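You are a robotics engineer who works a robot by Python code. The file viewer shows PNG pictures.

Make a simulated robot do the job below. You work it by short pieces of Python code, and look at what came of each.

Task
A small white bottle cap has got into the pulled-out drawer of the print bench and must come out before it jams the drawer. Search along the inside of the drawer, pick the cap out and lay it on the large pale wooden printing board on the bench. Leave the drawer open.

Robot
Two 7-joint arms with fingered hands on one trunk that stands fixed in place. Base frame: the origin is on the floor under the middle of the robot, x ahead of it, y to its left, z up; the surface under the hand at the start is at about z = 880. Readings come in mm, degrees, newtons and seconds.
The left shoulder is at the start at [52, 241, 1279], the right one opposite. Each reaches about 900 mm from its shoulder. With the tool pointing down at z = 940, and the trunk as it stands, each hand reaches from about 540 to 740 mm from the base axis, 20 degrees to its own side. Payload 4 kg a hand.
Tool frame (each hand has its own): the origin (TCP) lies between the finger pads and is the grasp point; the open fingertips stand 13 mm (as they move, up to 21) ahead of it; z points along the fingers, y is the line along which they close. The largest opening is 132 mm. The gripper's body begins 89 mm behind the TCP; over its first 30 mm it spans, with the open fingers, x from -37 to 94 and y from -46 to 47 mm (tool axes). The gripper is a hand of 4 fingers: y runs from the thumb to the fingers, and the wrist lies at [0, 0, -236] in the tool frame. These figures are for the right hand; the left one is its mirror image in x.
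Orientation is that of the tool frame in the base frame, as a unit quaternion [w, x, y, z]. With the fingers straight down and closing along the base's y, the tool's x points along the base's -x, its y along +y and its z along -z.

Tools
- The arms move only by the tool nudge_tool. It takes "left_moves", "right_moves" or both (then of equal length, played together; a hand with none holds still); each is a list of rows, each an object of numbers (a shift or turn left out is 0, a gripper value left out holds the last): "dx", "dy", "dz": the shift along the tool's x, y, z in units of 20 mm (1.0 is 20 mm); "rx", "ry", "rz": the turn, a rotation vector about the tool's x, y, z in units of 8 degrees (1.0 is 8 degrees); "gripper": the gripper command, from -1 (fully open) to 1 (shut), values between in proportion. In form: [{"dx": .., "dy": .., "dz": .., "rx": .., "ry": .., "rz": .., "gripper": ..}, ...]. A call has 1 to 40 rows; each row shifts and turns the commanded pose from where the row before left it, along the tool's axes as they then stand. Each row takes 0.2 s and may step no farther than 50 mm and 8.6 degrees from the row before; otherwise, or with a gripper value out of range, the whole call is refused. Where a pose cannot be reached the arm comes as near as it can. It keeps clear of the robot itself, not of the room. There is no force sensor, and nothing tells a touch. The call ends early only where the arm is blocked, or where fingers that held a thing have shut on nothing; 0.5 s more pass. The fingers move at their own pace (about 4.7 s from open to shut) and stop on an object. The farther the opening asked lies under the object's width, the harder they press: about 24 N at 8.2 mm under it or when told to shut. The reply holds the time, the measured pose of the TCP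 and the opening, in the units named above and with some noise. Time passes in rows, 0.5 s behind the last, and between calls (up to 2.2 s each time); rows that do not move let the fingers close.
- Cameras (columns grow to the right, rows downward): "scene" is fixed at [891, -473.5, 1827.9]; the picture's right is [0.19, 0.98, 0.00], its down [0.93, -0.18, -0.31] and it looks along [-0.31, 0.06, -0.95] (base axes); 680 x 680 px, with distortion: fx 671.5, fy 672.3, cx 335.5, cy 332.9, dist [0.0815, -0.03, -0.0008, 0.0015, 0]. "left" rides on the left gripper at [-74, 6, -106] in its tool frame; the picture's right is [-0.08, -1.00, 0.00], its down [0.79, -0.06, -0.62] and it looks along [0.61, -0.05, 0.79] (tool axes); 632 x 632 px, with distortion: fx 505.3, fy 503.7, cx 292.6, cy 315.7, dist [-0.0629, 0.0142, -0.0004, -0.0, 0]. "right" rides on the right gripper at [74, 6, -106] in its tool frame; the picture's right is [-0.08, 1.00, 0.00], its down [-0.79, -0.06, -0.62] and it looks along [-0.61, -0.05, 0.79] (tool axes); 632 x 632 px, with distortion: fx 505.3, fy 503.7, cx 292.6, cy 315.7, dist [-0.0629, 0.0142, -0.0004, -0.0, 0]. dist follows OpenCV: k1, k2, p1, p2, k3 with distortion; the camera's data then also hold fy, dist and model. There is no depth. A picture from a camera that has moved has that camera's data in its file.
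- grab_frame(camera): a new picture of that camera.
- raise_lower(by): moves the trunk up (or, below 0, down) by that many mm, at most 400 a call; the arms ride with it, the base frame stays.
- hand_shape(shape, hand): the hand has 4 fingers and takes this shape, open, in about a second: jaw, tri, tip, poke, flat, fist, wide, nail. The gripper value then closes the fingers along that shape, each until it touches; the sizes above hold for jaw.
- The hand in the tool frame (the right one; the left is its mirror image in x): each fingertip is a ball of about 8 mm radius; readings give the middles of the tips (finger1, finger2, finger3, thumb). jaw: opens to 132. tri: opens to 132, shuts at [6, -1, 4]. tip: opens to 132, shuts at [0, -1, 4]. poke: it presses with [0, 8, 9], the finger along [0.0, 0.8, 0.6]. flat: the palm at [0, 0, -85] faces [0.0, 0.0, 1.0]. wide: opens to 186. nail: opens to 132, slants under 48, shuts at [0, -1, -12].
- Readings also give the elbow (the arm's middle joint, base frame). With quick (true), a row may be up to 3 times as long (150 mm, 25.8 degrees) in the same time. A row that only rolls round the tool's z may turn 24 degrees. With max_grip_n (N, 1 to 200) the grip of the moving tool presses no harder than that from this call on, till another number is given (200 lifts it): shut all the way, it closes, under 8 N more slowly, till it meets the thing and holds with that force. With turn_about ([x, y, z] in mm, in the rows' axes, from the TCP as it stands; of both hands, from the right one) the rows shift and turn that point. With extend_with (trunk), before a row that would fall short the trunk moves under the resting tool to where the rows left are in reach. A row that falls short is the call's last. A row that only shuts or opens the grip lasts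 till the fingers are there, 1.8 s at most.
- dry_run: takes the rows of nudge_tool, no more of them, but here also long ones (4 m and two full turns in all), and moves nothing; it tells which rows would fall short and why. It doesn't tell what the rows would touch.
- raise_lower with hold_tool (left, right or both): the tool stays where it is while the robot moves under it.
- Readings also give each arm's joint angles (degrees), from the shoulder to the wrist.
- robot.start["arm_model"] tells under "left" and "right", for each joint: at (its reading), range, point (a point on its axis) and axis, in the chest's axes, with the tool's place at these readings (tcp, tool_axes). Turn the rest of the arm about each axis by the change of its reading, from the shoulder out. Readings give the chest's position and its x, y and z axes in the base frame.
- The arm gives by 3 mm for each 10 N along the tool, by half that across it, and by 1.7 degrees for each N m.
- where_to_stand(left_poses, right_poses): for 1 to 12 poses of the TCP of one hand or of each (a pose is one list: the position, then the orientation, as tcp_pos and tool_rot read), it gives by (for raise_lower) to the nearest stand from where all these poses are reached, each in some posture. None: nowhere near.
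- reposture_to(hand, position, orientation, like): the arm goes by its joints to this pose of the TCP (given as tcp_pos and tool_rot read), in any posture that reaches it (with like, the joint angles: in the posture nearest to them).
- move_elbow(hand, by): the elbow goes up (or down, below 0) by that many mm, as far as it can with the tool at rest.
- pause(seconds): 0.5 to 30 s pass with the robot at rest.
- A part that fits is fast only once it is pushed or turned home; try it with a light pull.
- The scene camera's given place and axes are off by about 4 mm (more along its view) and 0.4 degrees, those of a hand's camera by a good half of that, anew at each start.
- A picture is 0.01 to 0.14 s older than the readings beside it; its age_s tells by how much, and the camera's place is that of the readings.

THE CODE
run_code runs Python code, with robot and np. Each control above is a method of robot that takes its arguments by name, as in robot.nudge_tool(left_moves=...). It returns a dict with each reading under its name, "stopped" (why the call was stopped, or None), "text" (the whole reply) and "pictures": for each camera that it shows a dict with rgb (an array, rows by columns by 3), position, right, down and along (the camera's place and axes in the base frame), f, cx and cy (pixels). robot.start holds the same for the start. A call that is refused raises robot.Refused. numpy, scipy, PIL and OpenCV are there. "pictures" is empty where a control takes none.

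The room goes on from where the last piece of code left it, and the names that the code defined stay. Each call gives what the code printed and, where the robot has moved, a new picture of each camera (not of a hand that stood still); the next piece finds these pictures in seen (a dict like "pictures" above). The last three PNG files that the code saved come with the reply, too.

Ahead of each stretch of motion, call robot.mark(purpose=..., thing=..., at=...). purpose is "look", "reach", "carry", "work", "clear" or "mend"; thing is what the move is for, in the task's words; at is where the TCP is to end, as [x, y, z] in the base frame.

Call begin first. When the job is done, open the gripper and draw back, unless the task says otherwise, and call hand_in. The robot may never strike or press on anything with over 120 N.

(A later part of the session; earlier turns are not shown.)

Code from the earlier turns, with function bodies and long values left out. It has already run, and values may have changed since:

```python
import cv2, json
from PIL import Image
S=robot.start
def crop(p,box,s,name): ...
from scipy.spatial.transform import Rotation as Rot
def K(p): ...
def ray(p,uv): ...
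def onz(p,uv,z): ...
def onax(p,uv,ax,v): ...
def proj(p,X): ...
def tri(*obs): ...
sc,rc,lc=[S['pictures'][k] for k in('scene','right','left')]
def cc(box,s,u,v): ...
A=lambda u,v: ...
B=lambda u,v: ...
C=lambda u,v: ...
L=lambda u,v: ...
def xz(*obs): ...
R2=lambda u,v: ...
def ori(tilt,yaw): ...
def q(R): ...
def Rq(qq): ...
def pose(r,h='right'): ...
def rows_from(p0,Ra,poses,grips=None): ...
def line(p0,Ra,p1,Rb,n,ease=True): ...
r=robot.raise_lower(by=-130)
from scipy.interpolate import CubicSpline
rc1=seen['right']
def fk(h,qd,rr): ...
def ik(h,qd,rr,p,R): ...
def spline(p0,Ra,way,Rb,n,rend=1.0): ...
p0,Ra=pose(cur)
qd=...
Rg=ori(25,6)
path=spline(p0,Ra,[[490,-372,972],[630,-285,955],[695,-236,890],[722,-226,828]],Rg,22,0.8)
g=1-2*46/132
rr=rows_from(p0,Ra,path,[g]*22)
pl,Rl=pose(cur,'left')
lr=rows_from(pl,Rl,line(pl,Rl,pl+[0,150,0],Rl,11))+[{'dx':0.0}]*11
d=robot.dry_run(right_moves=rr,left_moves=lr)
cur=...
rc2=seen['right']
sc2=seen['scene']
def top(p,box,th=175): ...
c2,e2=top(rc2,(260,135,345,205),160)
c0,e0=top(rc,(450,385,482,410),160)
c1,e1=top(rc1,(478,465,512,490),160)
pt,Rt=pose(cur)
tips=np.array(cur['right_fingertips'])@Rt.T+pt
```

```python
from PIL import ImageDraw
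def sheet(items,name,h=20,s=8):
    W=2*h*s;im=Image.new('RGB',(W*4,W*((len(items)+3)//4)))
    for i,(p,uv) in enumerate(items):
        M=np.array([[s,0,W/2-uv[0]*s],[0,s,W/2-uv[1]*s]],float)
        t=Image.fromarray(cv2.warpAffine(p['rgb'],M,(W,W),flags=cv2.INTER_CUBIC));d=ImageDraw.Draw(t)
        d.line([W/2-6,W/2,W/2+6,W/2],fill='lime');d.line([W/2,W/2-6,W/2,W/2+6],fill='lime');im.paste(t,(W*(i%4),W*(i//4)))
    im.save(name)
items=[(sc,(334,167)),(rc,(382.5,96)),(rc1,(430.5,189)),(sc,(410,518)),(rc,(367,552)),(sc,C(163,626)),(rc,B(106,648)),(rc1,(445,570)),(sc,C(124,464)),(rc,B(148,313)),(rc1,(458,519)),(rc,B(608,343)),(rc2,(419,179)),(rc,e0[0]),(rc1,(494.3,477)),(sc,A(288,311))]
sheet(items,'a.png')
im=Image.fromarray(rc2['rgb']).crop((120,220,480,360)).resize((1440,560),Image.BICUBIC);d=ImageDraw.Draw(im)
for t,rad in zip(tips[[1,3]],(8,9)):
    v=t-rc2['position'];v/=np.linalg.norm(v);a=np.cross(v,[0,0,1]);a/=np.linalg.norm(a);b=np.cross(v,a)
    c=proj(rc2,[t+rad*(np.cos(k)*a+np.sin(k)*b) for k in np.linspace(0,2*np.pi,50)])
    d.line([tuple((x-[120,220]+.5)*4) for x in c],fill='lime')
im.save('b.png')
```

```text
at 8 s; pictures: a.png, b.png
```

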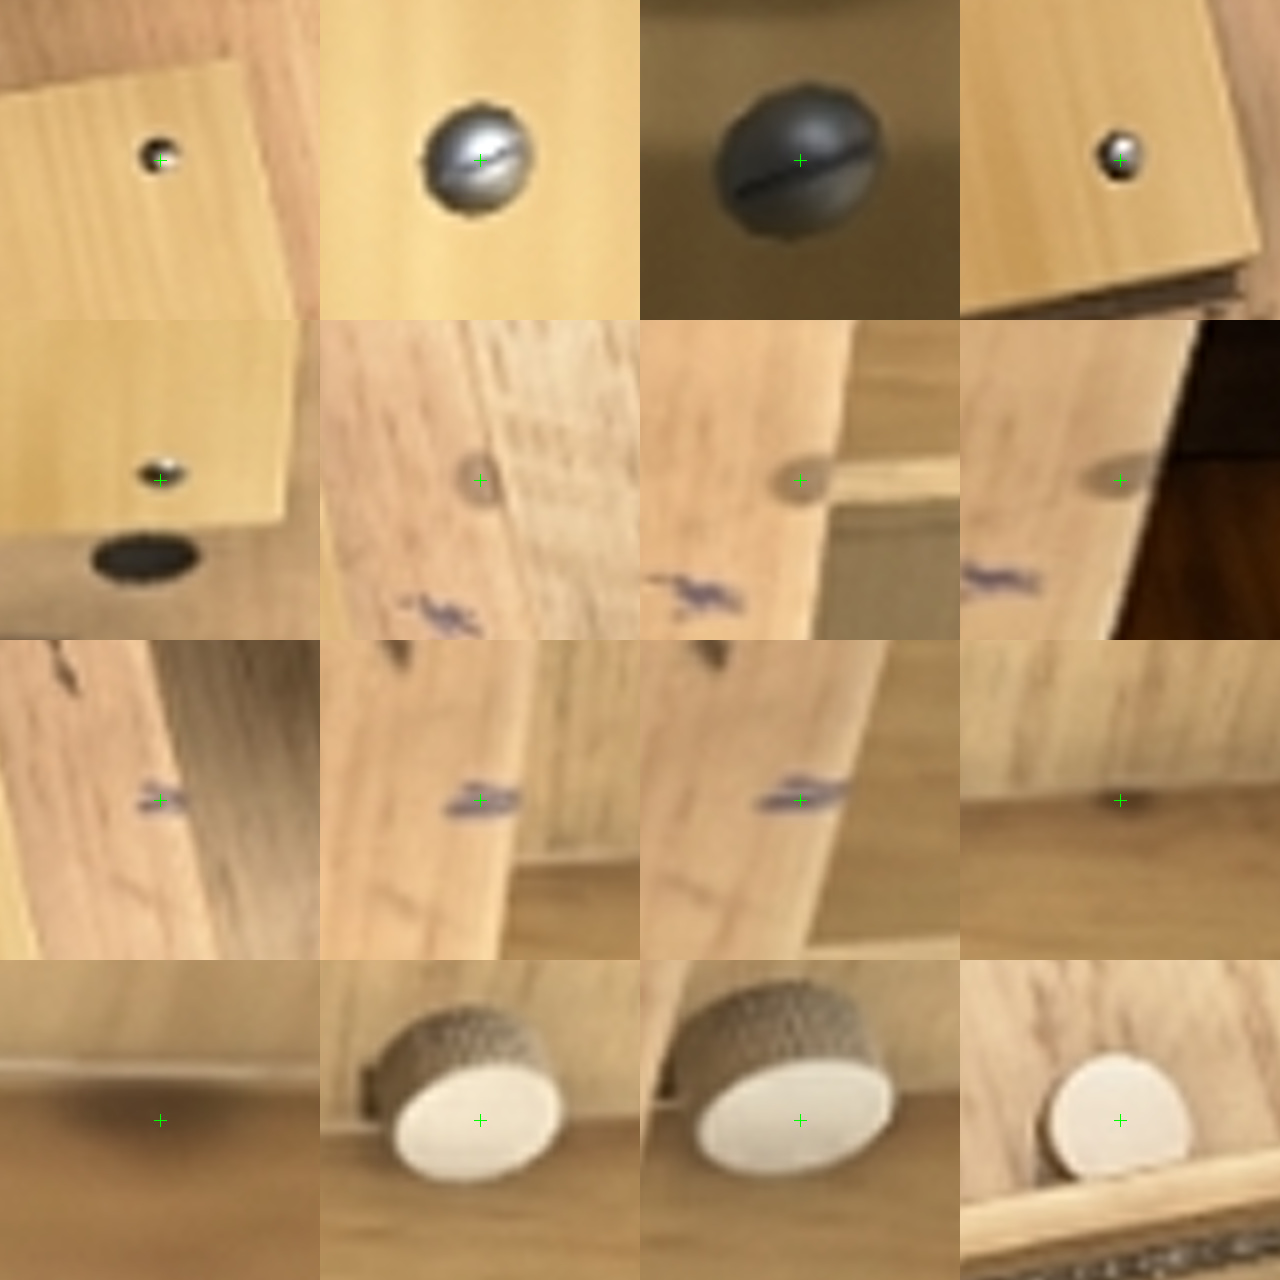

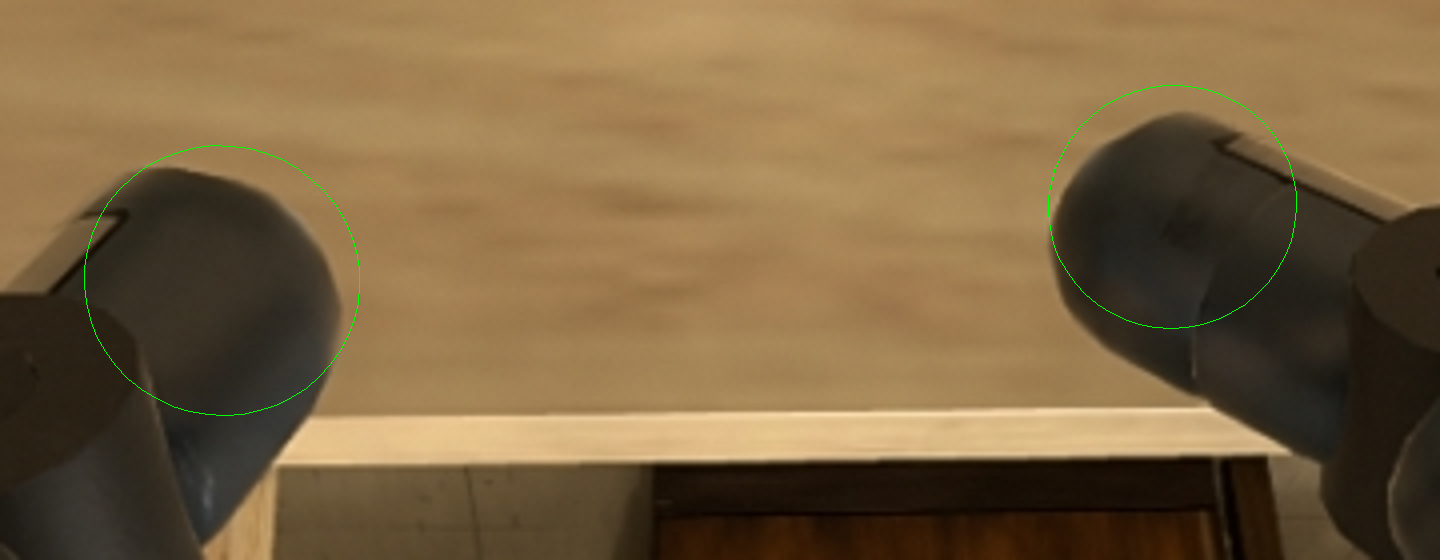

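```python
from scipy.optimize import least_squares
def corr(p,x):
    M=np.array([p['right'],p['down'],p['along']]).T;M2=M@Rot.from_rotvec(np.radians(x[3:6])).as_matrix()
    o=dict(p);o['position']=p['position']+M@x[:3];o['right'],o['down'],o['along']=M2.T;return o
pics={'sc':sc,'r0':rc,'r1':rc1,'r2':rc2}
D=lambda u,v:cc((410,320),6,u,v)
feats={'cap':{'sc':np.add(A(288,311),(0.1,0.6)),'r0':np.add(e0[0],(-.3,.2)),'r1':(493.6,476.4),'r2':e2[0]},
's1':{'sc':(334,166.5),'r0':(382.2,95.9),'r1':(430.3,189.1)},
's2':{'sc':(410,517.4),'r0':(367.2,551)},
'grey':{'sc':C(163,626),'r0':B(106,648),'r1':(444.6,569.7)},
'blue':{'sc':C(124,464),'r0':B(148,313),'r1':(458,518.3)},
'knot':{'r0':B(610,343),'r2':(418.5,177.5)}}
known=[('sc',tips[0],D(735,284),1.),('sc',tips[1],D(508,462),1.),('sc',tips[2],D(822,421),1.),('sc',tips[3],D(270,535),1.),('r2',tips[1],(412.3,277.5),3),('r2',tips[3],(171,295),3)]
def ba():
    names=list(feats);hk=[k for k in pics if k!='sc']
    def cams(x):
        o={'sc':corr(sc,x[:6])}
        for i,k in enumerate(hk):o[k]=corr(pics[k],x[6:12]+x[12+6*i:18+6*i])
        return o
    n0=12+6*len(hk)
    sig=np.r_[4,4,7,.4,.4,.4,2,2,2.5,.25,.25,.25,np.tile([.3,.3,.3,.06,.06,.06],len(hk))]
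    def f(x):
        cm=cams(x);r=list(x[:n0]/sig);P=dict(zip(names,x[n0:].reshape(-1,3)))
        for n in names:
            for k,uv in feats[n].items(): r+=list((proj(cm[k],P[n])[0]-uv)/(0.5 if n!='knot' else 1.5))
        for k,X,uv,s in known:r+=list((proj(cm[k],X)[0]-uv)/s)
        r+=[(P['s1'][2]-P['s2'][2])/.5,(P['grey'][2]-P['blue'][2])/.5]
        return np.array(r)
    x0=np.r_[np.zeros(n0),np.concatenate([tri(*[(pics[k],uv) for k,uv in feats[n].items()])[0] for n in names])]
    s=least_squares(f,x0,diff_step=None);sd=np.sqrt(np.diag(np.linalg.inv(s.jac.T@s.jac)))
    print('cost',s.cost,np.round(s.x[:12],2).tolist())
    P=dict(zip(names,s.x[n0:].reshape(-1,3)))
    for n,e in zip(names,sd[n0:].reshape(-1,3)):print(n,P[n],e)
    return s.x,cams(s.x),P
X,cm,P=ba()
cap=P['cap']
Pc=np.array([onz(cm['r2'],u,cap[2]) for u in c2[::4]]);print(cv2.fitEllipse(Pc[:,:2].astype(np.float32)))
E=lambda u,v:cc((240,105),8,u,v)
xf=onz(cm['r2'],E(515,345),cap[2])[0]
fl=onax(cm['r2'],E(505,152),0,xf-0.3);print('front',xf,'floor',fl)
print('wall foot',onz(cm['r2'],E(900,552),fl[2]),'wall top',xz((cm['sc'],A(400,325)),(cm['r2'],(300,322.5))))
print('board',tri((cm['sc'],(343.5,154.3)),(cm['r0'],(417,58))),tri((cm['sc'],(427.3,529)),(cm['r0'],(382.5,557))))
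```

```text
cost 3.498292431794672 [-0.23, 2.07, 2.86, -0.27, -0.05, 0.21, 0.65, -1.63, 1.16, -0.09, -0.13, -0.03]
cap [ 772.9 -220.7  736.7] [1.  0.6 1.2]
s1 [ 329.6 -369.3  897.1] [0.8 0.7 1.1]
s2 [ 869.4 -370.9  897.1] [1.1 0.9 1.1]
grey [ 683.1 -320.5  881.7] [0.9 0.6 0.9]
blue [ 599.2 -320.5  881.6] [0.8 0.6 0.9]
knot [ 798.  -161.4  717. ] [27.9 11.1 25.5]
((773.65625, -220.62734985351562), (27.670162200927734, 28.27661895751953), 30.19622802734375)
front 759.3662094369954 floor [ 759.1 -221.1  723.1]
wall foot [ 788.9 -196.4  723.1] wall top [789.3 801. ]
board (array([ 310.5, -350.3,  895.9]), [0.3, 0.3]) (array([ 887.8, -351.5,  896.8]), [0.5, 0.5])
at 8 s; pictures: none, as the robot has not moved
```

```python
mid=np.array([0,-0.3,4.45])
pg=np.array([773,-220.7,732.6])-Rg@mid
pt,Rt=pose(cur)
pre=pg-Rg[:,2]*15
robot.mark(purpose='reach',thing='small white bottle cap',at=[float(v) for v in pg])
cur=robot.nudge_tool(right_moves=rows_from(pt,Rt,line(pt,Rt,pre,Rg,7)));print(pre,pg,cur['stopped'],cur['text'])
```

```text
[ 764.8 -221.3  750.2] [ 771.1 -220.6  736.6] None t: 9.8
left_tcp_pos: [453.4, 67.2, 1042.6]
left_tool_rot: [0.002, -0.001, 1.0, -0.001]
left_grip_width: 131.6
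left_shape: jaw
left_fingertips: [[-23.3, 73.2, 5.6], [0.1, 74.0, 5.1], [23.1, 74.3, 4.7], [0.0, -75.2, 3.8]]
left_joint angles: [131.7, 27.6, 78.0, 112.5, 116.7, 82.8, -9.7]
left_elbow: [369.9, 370.0, 1302.3]
right_tcp_pos: [764.0, -219.5, 747.0]
right_tool_rot: [0.213, -0.053, 0.976, 0.011]
right_grip_width: 45.9
right_shape: tip
right_fingertips: [[23.3, 99.5, -9.9], [-0.1, 30.7, 5.3], [-23.4, 99.5, -9.9], [-0.1, -32.2, 3.6]]
right_joint angles: [109.4, -14.3, -24.0, 61.9, -116.0, 24.3, 43.0]
right_elbow: [433.5, -169.6, 1168.8]
right joints allow a turn about the tool's z of: [40.0, -240.0]
trunk travel left (down, up): [-160.0, 192.0]
chest position: [76.7, -0.2, 1148.6]
chest axes: [[0.9834, 0.0, -0.1816], [0.0, 1.0, 0.0], [0.1816, 0.0, 0.9834]]
at 10 s; pictures: scene, right
```

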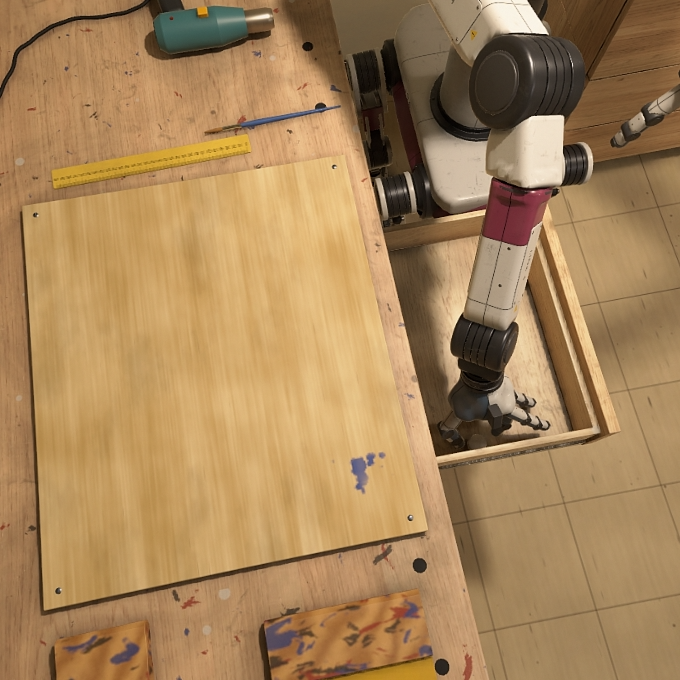

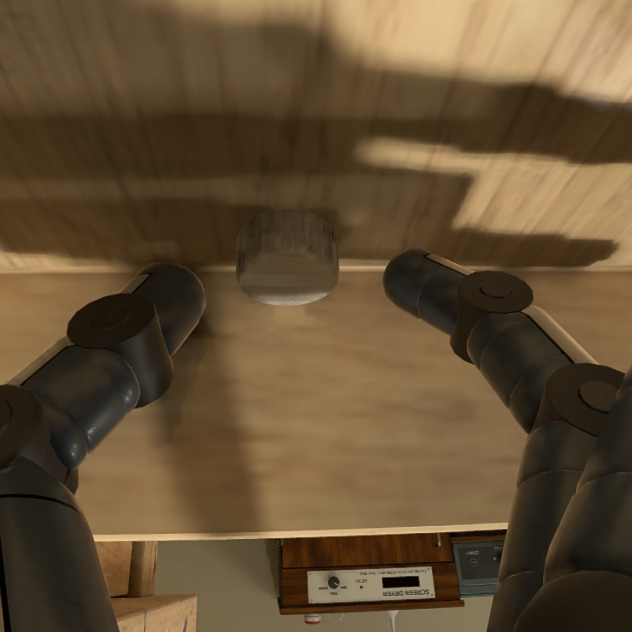

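```python
rc3=seen['right']
gf=robot.grab_frame(camera='right');print(gf.keys());print(gf['text'])
print(rc3['position'],gf['pictures']['right']['position'],[ (k,v['position']) for k,v in cur['pictures'].items()])
c3=corr(rc3,X[6:12])
def overlay(p,c,box,s,name,cap,floor,gain=1.8):
    im=Image.fromarray(np.clip(p['rgb']*gain,0,255).astype(np.uint8)).crop(box);im=im.resize((im.width*s,im.height*s),Image.BICUBIC);d=ImageDraw.Draw(im)
    for z in(cap[2],floor):
        cs=proj(c,[[cap[0]+14.1*np.cos(k),cap[1]+14.1*np.sin(k),z] for k in np.linspace(0,2*np.pi,40)])
        for x in cs:
            u=(x-box[:2]+.5)*s;d.ellipse([u[0]-1.5,u[1]-1.5,u[0]+1.5,u[1]+1.5],fill='lime')
    im.save(name)
overlay(rc3,c3,(200,185,390,325),6,'a.png',[773.3,-220.7,736.7],723.1)
crop(seen['scene'],(410,350,580,480),6,'b.png')
```

```text
dict_keys(['stopped', 'text', 'taken', 'pictures'])
taken
[ 652.2 -225.6  812.6] [ 652.2 -225.6  812.6] []
at 10 s; pictures: a.png, b.png
```

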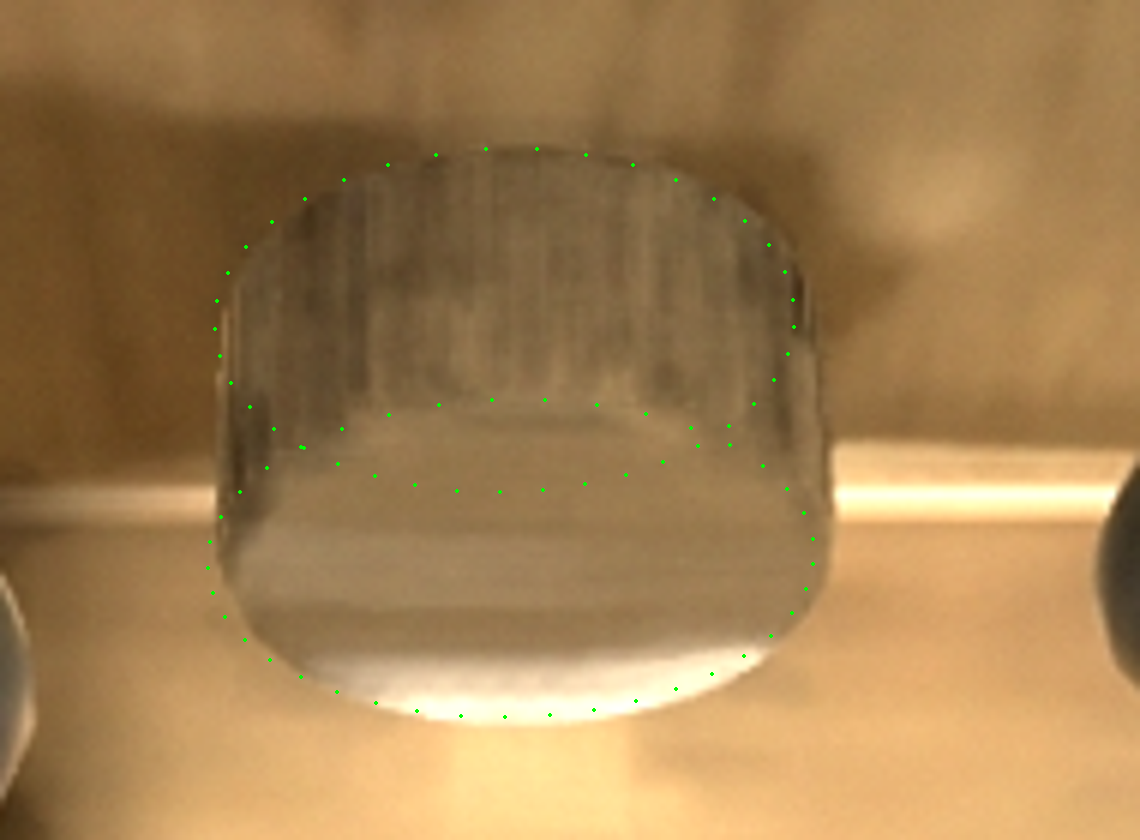

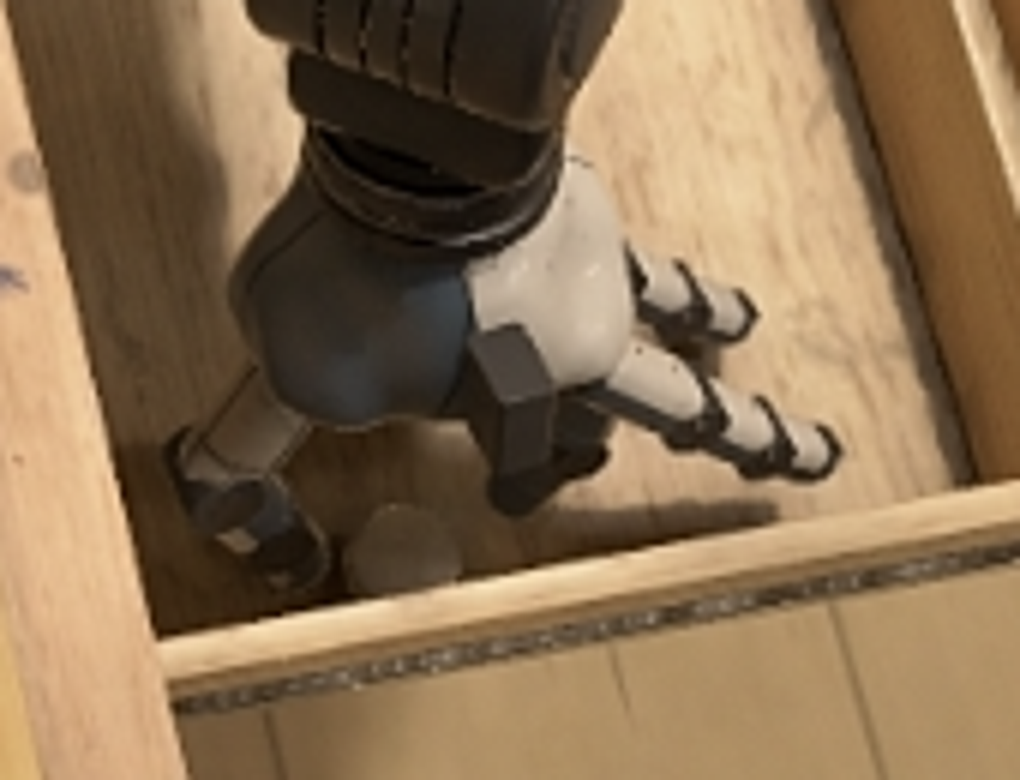

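```python
pt,Rt=pose(cur)
print('settled tcp',rc3['position']-Rt@[74,6,-106],'prev',rc2['position']-Rg@[74,6,-106])
pg=np.array([773.3,-220.2,732.3])-Rt@mid
cur=robot.nudge_tool(right_moves=rows_from(pt,Rt,line(pt,Rt,pg,Rt,3)));print(pg,cur['stopped'],cur['right_tcp_pos'],cur['right_tool_rot'],cur['right_fingertips'])
pt,Rt=pose(cur);print(np.array(cur['right_fingertips'])@Rt.T+pt)
```

```text
settled tcp [ 763.6 -219.6  747.1] prev [ 721.4 -229.3  827. ]
[ 771.4 -220.1  736.3] None [769.1, -220.1, 737.3] [0.213, -0.053, 0.976, 0.011] [[23.3, 99.5, -9.9], [-0.1, 30.7, 5.3], [-23.4, 99.5, -9.9], [-0.1, -32.2, 3.6]]
[[ 733.2 -123.9  736.5]
 [ 768.1 -189.3  732.5]
 [ 775.4 -119.3  755.9]
 [ 774.2 -251.9  734.1]]
at 11 s; pictures: scene, right
```

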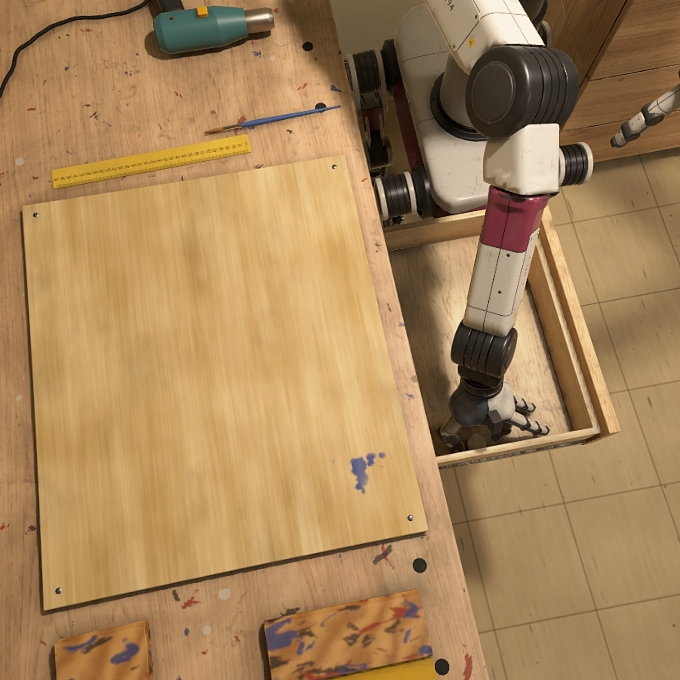

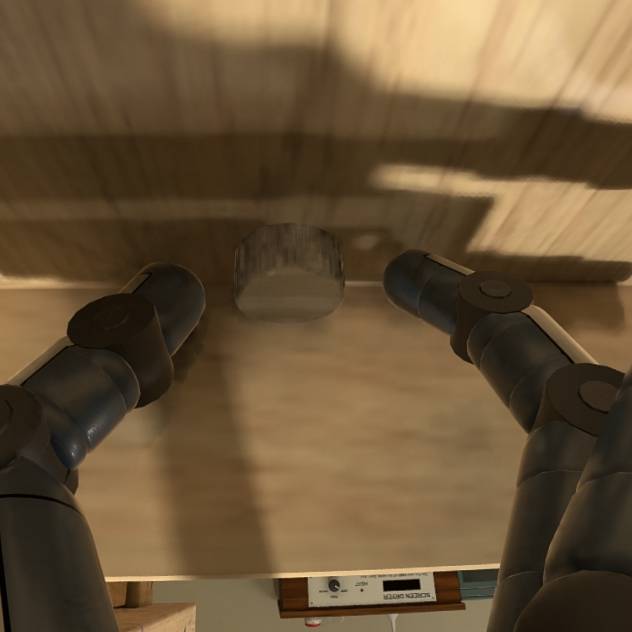

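```python
print('settled',seen['right']['position']-Rt@[74,6,-106])
rr=rows_from(pt,Rt,[(pt+[2.3,0,-0.8],Rt)])+[{'gripper':1.0}]
cur=robot.nudge_tool(right_moves=rr,max_grip_n=10);print(cur['stopped'],cur['t'],cur['right_tcp_pos'],cur['right_grip_width'],cur['right_fingertips'])
pt,Rt=pose(cur);print(np.array(cur['right_fingertips'])@Rt.T+pt)
```

```text
settled [ 769.3 -220.4  737.2]
None 12.6 [772.8, -220.2, 736.3] 26.6 [[23.4, 91.1, -2.8], [-0.3, 19.8, 5.0], [-22.6, 90.8, -3.5], [0.0, -21.6, 2.8]]
[[ 740.3 -132.2  729.1]
 [ 772.9 -200.3  731.9]
 [ 781.5 -127.8  748.9]
 [ 776.4 -241.5  733.8]]
at 13 s; pictures: scene, right
```

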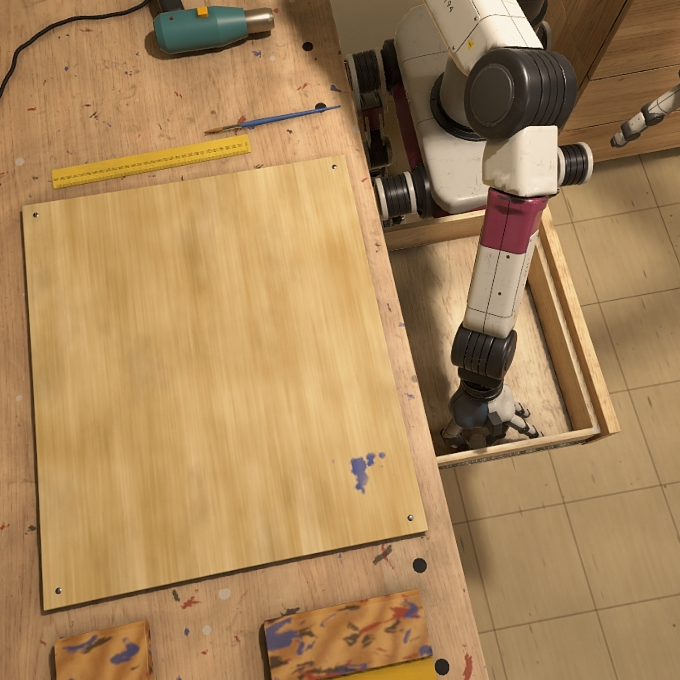

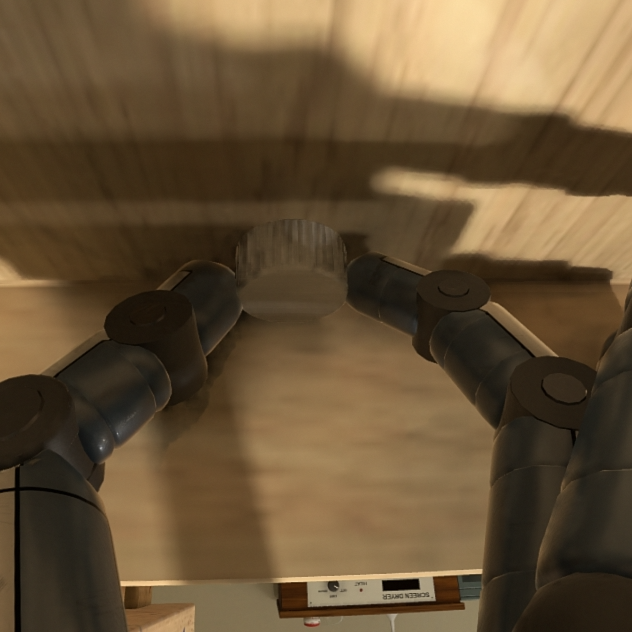

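```python
rc_g=seen['right'];p_grasp,R_grasp=pt.copy(),Rt.copy()
robot.mark(purpose='carry',thing='small white bottle cap',at=[650,-500,909])
cur=robot.nudge_tool(right_moves=rows_from(pt,Rt,line(pt,Rt,pt+[-22,0,42],Rt,5)));print(cur['stopped'],cur['t'],cur['right_tcp_pos'],cur['right_grip_width'],cur['right_fingertips'])
pt,Rt=pose(cur);print(np.array(cur['right_fingertips'])@Rt.T+pt)
```

```text
None 14.1 [749.8, -222.0, 779.2] 25.1 [[22.9, 83.1, 1.9], [-0.3, 19.8, 5.0], [-23.6, 87.9, -0.6], [0.0, -21.6, 2.8]]
[[ 720.8 -141.6  767.7]
 [ 750.  -202.1  774.8]
 [ 761.2 -132.3  789.5]
 [ 753.3 -243.3  776.7]]
at 14 s; pictures: scene, right
```

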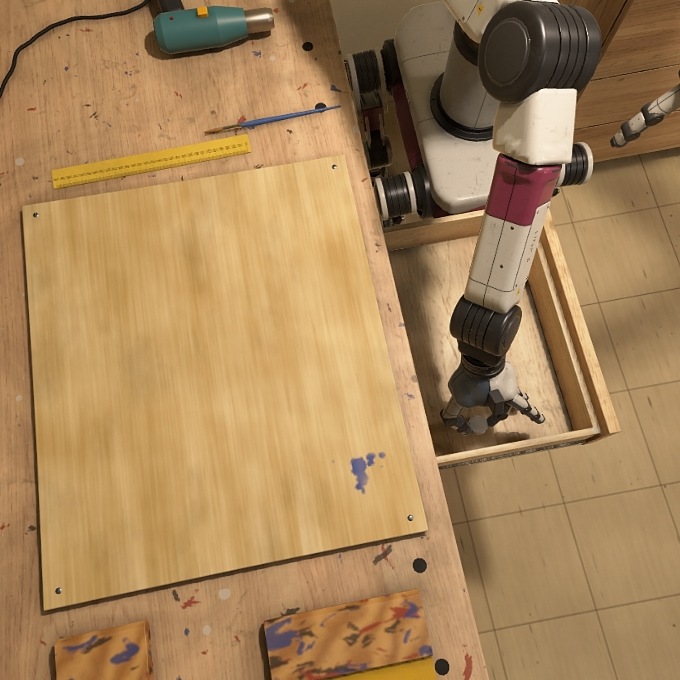

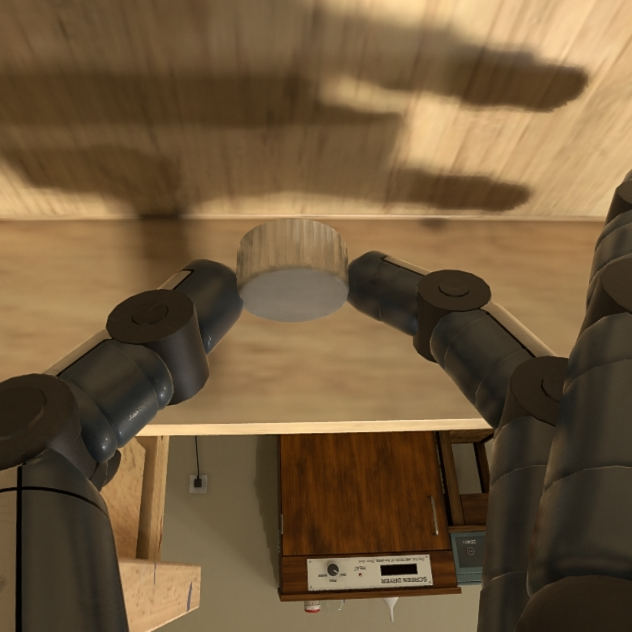

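```python
cap_t=R_grasp.T@(np.array([773.5,-220.1,723.1])-p_grasp)
Rp=Rot.from_euler('x',4,degrees=True).as_matrix()@ori(23,0)
path=spline(pt,Rt,[[712,-217,875],[685,-250,945],[660,-370,962],[644,-475,948],[640,-505,924]],Rp,20)
for p,R in path:print(p,(np.array([[0,-31,3],[0,-55,-20],[0,-82,-55],[23,83,10]])@R.T+p)[:,1:].ravel())
rr=rows_from(pt,Rt,path)
d=robot.dry_run(right_moves=rr);print(d['text'])
print('cap bottom',path[-1][0]+Rp@cap_t)
```

```text
[ 746.4 -220.7  787.5] [-251.4  784.8 -276.3  805.6 -304.7  837.4 -140.   768.7]
[ 741.5 -218.8  799.7] [-249.5  796.9 -274.4  817.7 -302.9  849.5 -138.   781.1]
[ 735.1 -216.8  815.4] [-247.5  812.5 -272.4  833.3 -300.9  865.  -135.8  797.1]
[ 727.5 -215.2  834.4] [-245.9  831.4 -270.9  852.1 -299.4  883.7 -134.   816.4]
[ 719.  -215.2  856.4] [-245.9  853.3 -270.9  874.  -299.5  905.5 -133.8  838.8]
[ 709.7 -218.1  881.4] [-248.8  878.2 -273.9  898.7 -302.5  930.1 -136.5  864.1]
[ 699.9 -225.5  908.1] [-256.2  904.7 -281.3  925.2 -310.   956.5 -143.7  891.2]
[ 690.4 -238.6  932.8] [-269.4  929.3 -294.5  949.7 -323.2  980.9 -156.6  916.3]
[ 681.9 -258.4  950.8] [-289.2  947.1 -314.3  967.4 -343.1  998.5 -176.1  934.7]
[ 674.8 -284.6  960. ] [-315.4  956.2 -340.6  976.4 -369.4 1007.4 -202.1  944.4]
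[ 668.7 -315.1  962.9] [-345.9  958.9 -371.1  979.  -400.  1009.9 -232.3  947.7]
[ 663.5 -347.4  962.5] [-378.1  958.4 -403.4  978.4 -432.3 1009.2 -264.4  947.8]
[ 658.6 -379.   962. ] [-409.8  957.7 -435.1  977.6 -464.1 1008.3 -295.9  947.6]
[ 654.1 -408.3  962. ] [-439.   957.6 -464.4  977.4 -493.4 1008.1 -324.9  948.1]
[ 650.1 -434.2  960.5] [-464.9  956.  -490.3  975.7 -519.3 1006.3 -350.6  947. ]
[ 646.7 -456.2  956.1] [-486.9  951.5 -512.3  971.1 -541.4 1001.6 -372.5  942.9]
[ 644.1 -474.   948.6] [-504.8  943.8 -530.2  963.4 -559.3  993.8 -390.2  935.6]
[ 642.2 -487.9  939. ] [-518.6  934.2 -544.   953.8 -573.1  984.1 -403.9  926.4]
[ 640.9 -498.1  930.3] [-528.9  925.4 -554.3  944.9 -583.4  975.2 -414.1  917.8]
[ 640. -505.  924.] [-535.7  919.1 -561.2  938.5 -590.3  968.8 -420.9  911.6]
every row is in reach
right fingertips at the last pose, as now bent (base frame): [[621.0, -419.0, 918.0], [644.0, -483.0, 920.0], [662.0, -416.0, 939.0], [643.0, -525.0, 919.0]]
cap bottom [ 640.3 -504.1  910.8]
at 14 s; pictures: scene
```

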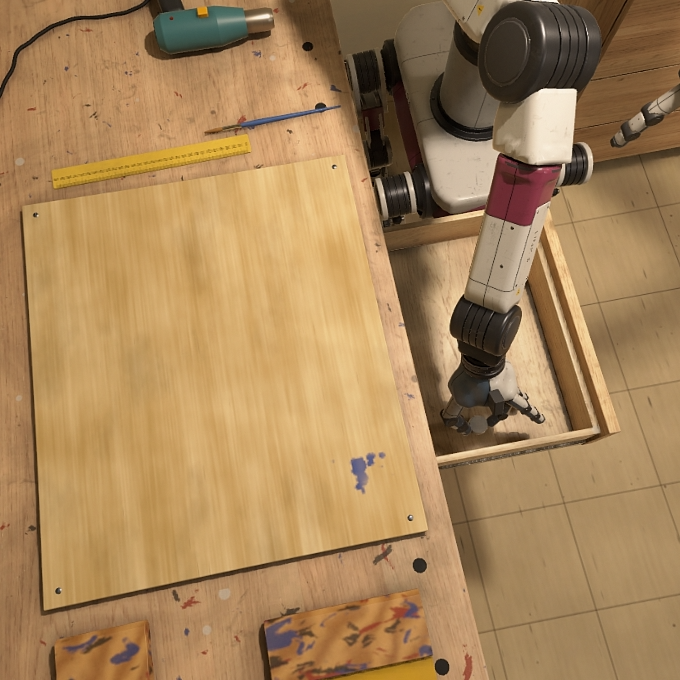

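```python
robot.mark(purpose='carry',thing='small white bottle cap',at=[640,-505,910])
cur=robot.nudge_tool(right_moves=rr);print(cur['stopped'],cur['t'],cur['right_tcp_pos'],cur['right_grip_width'],cur['right_fingertips'])
pt,Rt=pose(cur);print(np.array(cur['right_fingertips'])@Rt.T+pt,pt+Rt@cap_t)
```

```text
stopped in row 3 (right hand): the held thing left the tool; the commanded pose is now the measured one 15.1 [737.9, -217.2, 809.2] 5.8 [[22.9, 100.5, -10.5], [0.5, 9.4, 5.4], [-22.5, 101.3, -11.0], [0.7, -14.1, 3.0]]
[[ 702.6 -119.8  810.1]
 [ 738.7 -207.6  804.2]
 [ 743.4 -115.   829.4]
 [ 739.9 -231.1  806.1]] [ 738.6 -217.   796. ]
at 15 s; pictures: scene, right
```

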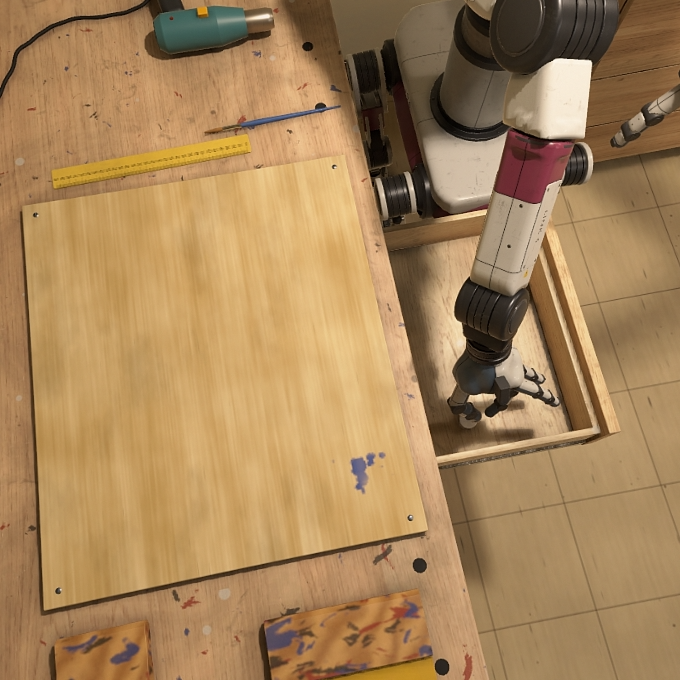

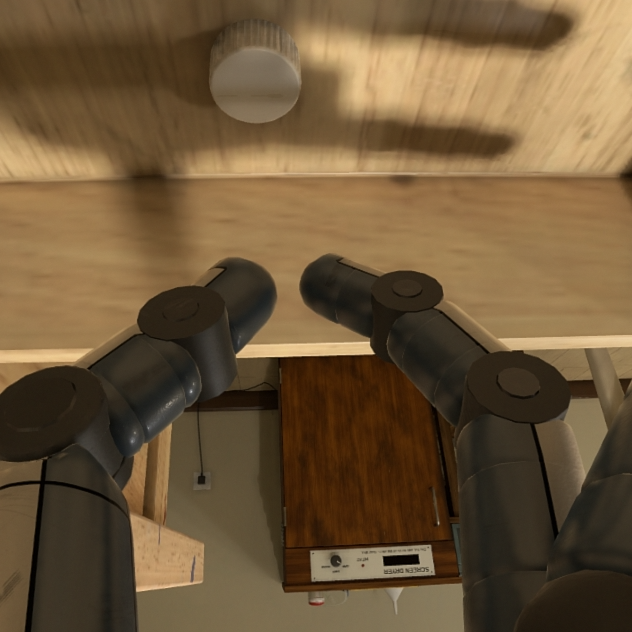

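```python
rc5=robot.grab_frame(camera='right')['pictures']['right'];sc5=robot.grab_frame(camera='scene')['pictures']['scene']
c5=corr(rc5,X[6:12])
pts=np.array([onz(c5,uv,736.7) for uv in [(209,82),(301,82),(255,123.5),(255,46)]]);print(pts)
capn=np.array([(pts[2,0]+pts[3,0])/2,(pts[0,1]+pts[1,1])/2,736.7]);print(capn)
overlay(rc5,c5,(180,0,330,140),6,'a.png',capn,723.1,1.4)
crop(sc5,(410,330,580,470),6,'b.png')
crop(rc_g,(150,200,430,360),4,'c.png')
print('knuckle',onz(cm['sc'],D(130,410),871),'edge',onz(cm['sc'],C(235,880),881.5))
print(cur['text'])
```

```text
[[ 731.7 -239.5  736.7]
 [ 732.  -211.   736.7]
 [ 748.3 -225.9  736.7]
 [ 719.6 -224.9  736.7]]
[ 734.  -225.3  736.7]
knuckle [ 699.2 -297.2  871. ] edge [ 806.1 -315.   881.5]
t: 15.1
left_tcp_pos: [453.5, 67.2, 1042.3]
left_tool_rot: [0.001, -0.001, 1.0, -0.001]
left_grip_width: 131.6
left_shape: jaw
left_fingertips: [[-23.3, 73.2, 5.6], [0.1, 74.0, 5.1], [23.1, 74.3, 4.7], [0.0, -75.2, 3.8]]
left_joint angles: [131.7, 27.6, 77.9, 112.5, 116.7, 82.8, -9.7]
left_elbow: [369.9, 370.0, 1302.3]
right_tcp_pos: [737.9, -217.2, 809.2]
right_tool_rot: [0.212, -0.049, 0.976, 0.015]
right_grip_width: 5.8
right_shape: tip
right_fingertips: [[22.9, 100.5, -10.5], [0.5, 9.4, 5.4], [-22.5, 101.3, -11.0], [0.7, -14.1, 3.0]]
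right_joint angles: [121.7, -16.2, -20.6, 76.2, -112.2, 24.3, 36.8]
right_elbow: [415.0, -157.1, 1236.3]
right joints allow a turn about the tool's z of: [0.0, -240.0]
trunk travel left (down, up): [-160.0, 191.0]
chest position: [77.2, -0.6, 1148.3]
chest axes: [[0.9834, 0.0, -0.1817], [0.0, 1.0, 0.0001], [0.1817, -0.0001, 0.9834]]
stopped in row 3 (right hand): the held thing left the tool; the commanded pose is now the measured one
at 15 s; pictures: a.png, b.png, c.png
```

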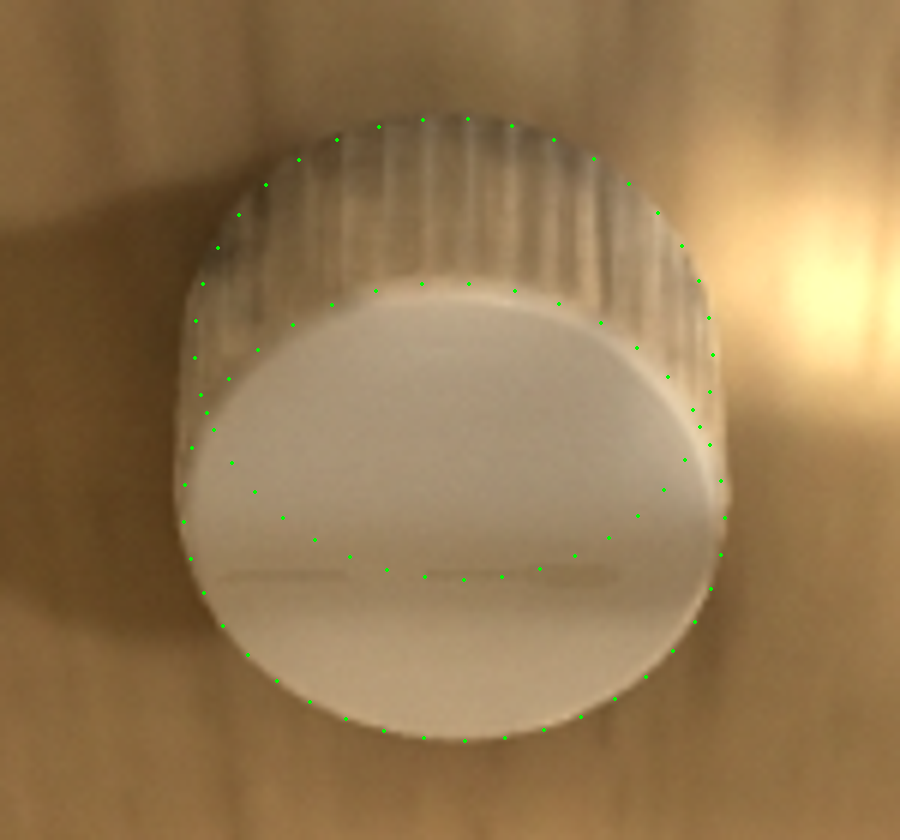

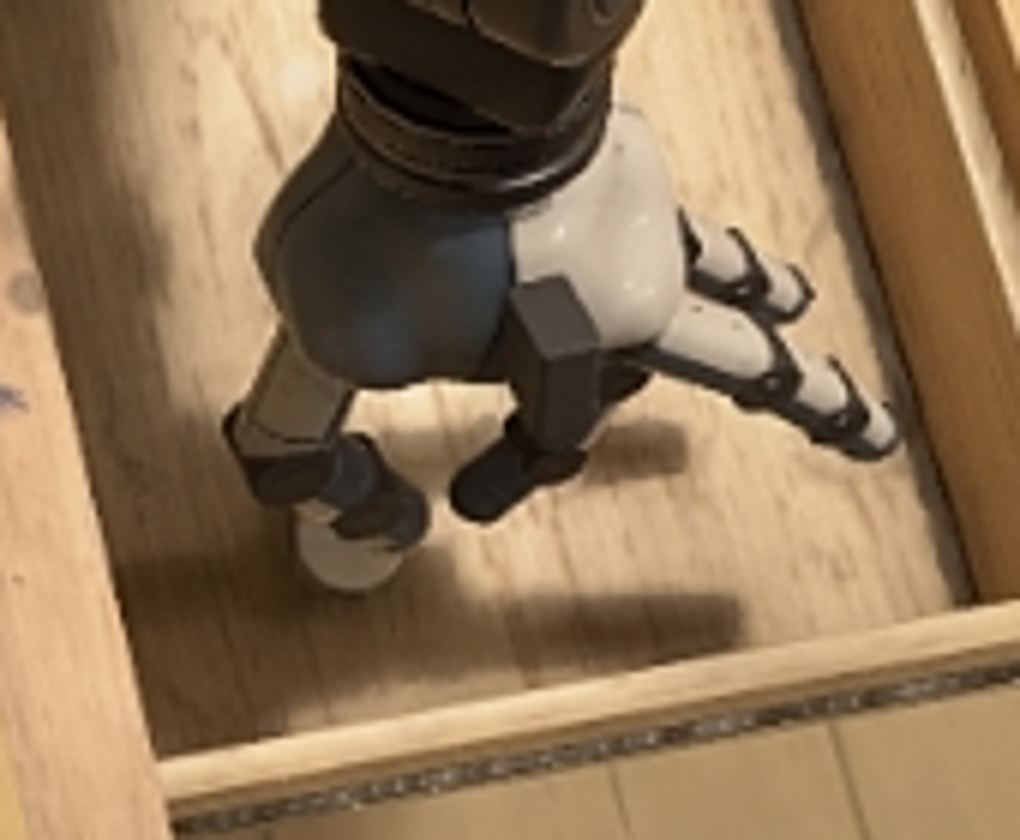

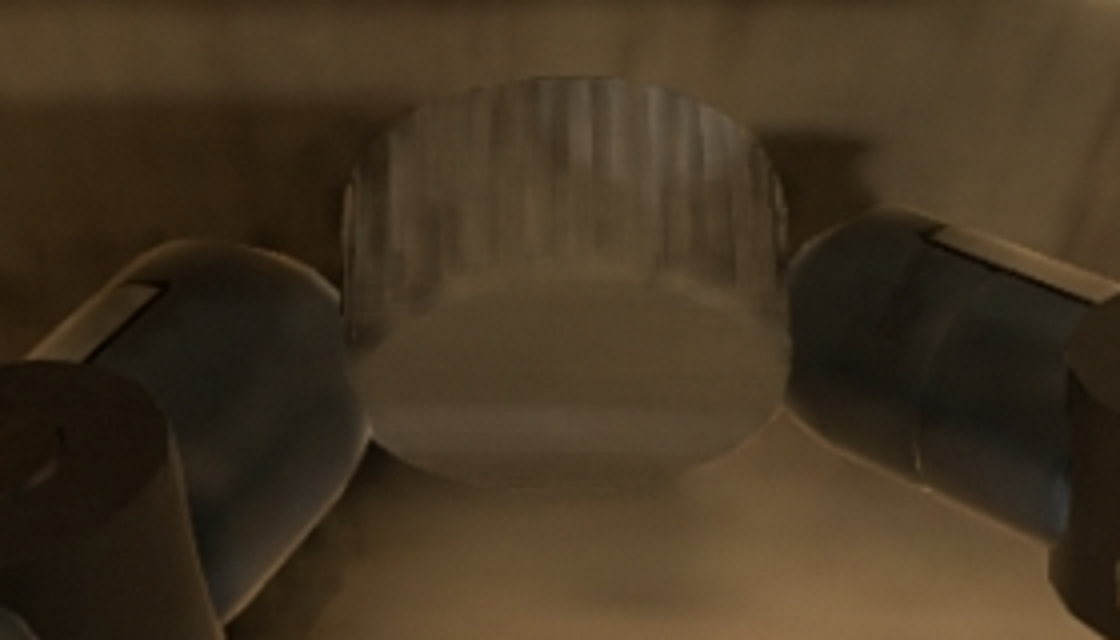

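```python
pt,Rt=pose(cur)
Rv=ori(0,4)
path=line(pt,Rt,[733,-223,808],Rv,8)
rr=rows_from(pt,Rt,path+line(*path[-1],[734,-225,736],Rv,3))
print(robot.dry_run(right_moves=rr)['text'])
print(robot.where_to_stand(right_poses=[[734,-225,736,*q(Rv)],[690,-225,950,*q(Rv)],[610,-480,910,*q(Rv)]])['text'])
```

```text
every row is in reach
right fingertips at the last pose, as now bent (base frame): [[705.0, -125.0, 747.0], [734.0, -215.0, 732.0], [751.0, -122.0, 748.0], [735.0, -238.0, 734.0]]
by: -100.0
at 15 s; pictures: scene
```

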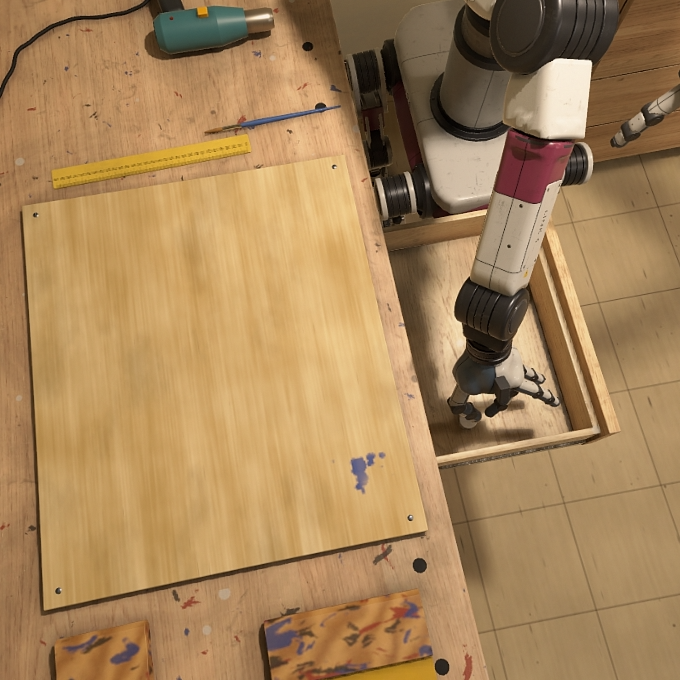

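```python
robot.mark(purpose='mend',thing='small white bottle cap',at=[734,-225,736])
cur=robot.hand_shape(shape='jaw',hand='right');print(cur['stopped'],cur['t'],cur['right_grip_width'])
pt,Rt=pose(cur)
g=1-2*44/132
cur=robot.nudge_tool(right_moves=rows_from(pt,Rt,line(pt,Rt,[733,-223,803],Rv,12),[g]*12))
def show():
    global pt,Rt
    print(cur['stopped'],cur['t'],cur['right_tcp_pos'],cur['right_tool_rot'],cur['right_grip_width'],cur['right_fingertips'],cur['right_joint angles'])
    pt,Rt=pose(cur);print(np.array(cur['right_fingertips'])@Rt.T+pt)
show()
```

```text
None 16.0 131.5
None 19.2 [732.8, -222.6, 804.8] [0.0, -0.034, 0.999, 0.0] 44.0 [[23.0, 31.0, 5.7], [0.8, 30.7, 4.9], [-23.2, 29.8, 5.2], [-0.4, -32.0, 3.9]] [105.2, -12.6, -36.6, 37.2, -138.2, 65.5, 74.9]
[[ 707.7 -193.2  799.1]
 [ 729.9 -192.   799.9]
 [ 753.9 -191.3  799.6]
 [ 735.4 -254.5  800.9]]
at 19 s; pictures: scene, right
```

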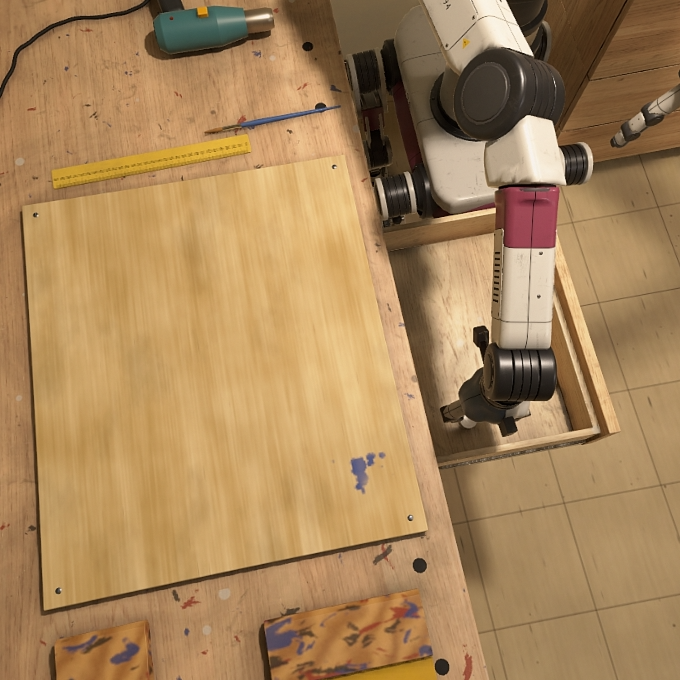

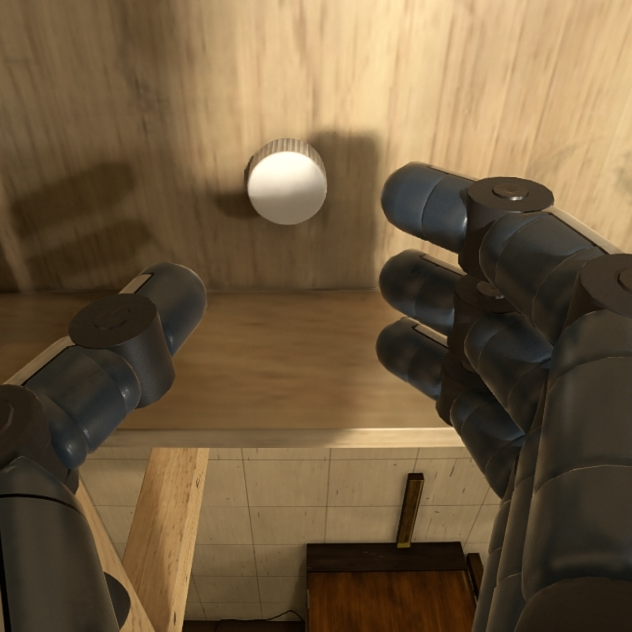

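```python
rc6=seen['right'];c6=corr(rc6,X[6:12]);tips6=np.array(cur['right_fingertips'])@Rt.T+pt
overlay(rc6,c6,(225,120,355,240),6,'a.png',capn,723.1,1.0)
cur=robot.raise_lower(by=-50);show();print(cur['left_tcp_pos'])
```

```text
None 20.5 [732.9, -221.1, 753.6] [0.0, -0.034, 0.999, 0.0] 44.0 [[23.0, 31.0, 5.7], [0.8, 30.7, 4.9], [-23.2, 29.8, 5.2], [-0.4, -32.0, 3.9]] [122.5, -15.8, -28.8, 56.7, -140.7, 56.0, 69.4]
[[ 707.8 -191.7  747.9]
 [ 730.  -190.5  748.7]
 [ 754.  -189.8  748.4]
 [ 735.5 -253.   749.7]]
[453.1, 66.9, 994.1]
at 21 s; pictures: scene, right, left, a.png
```

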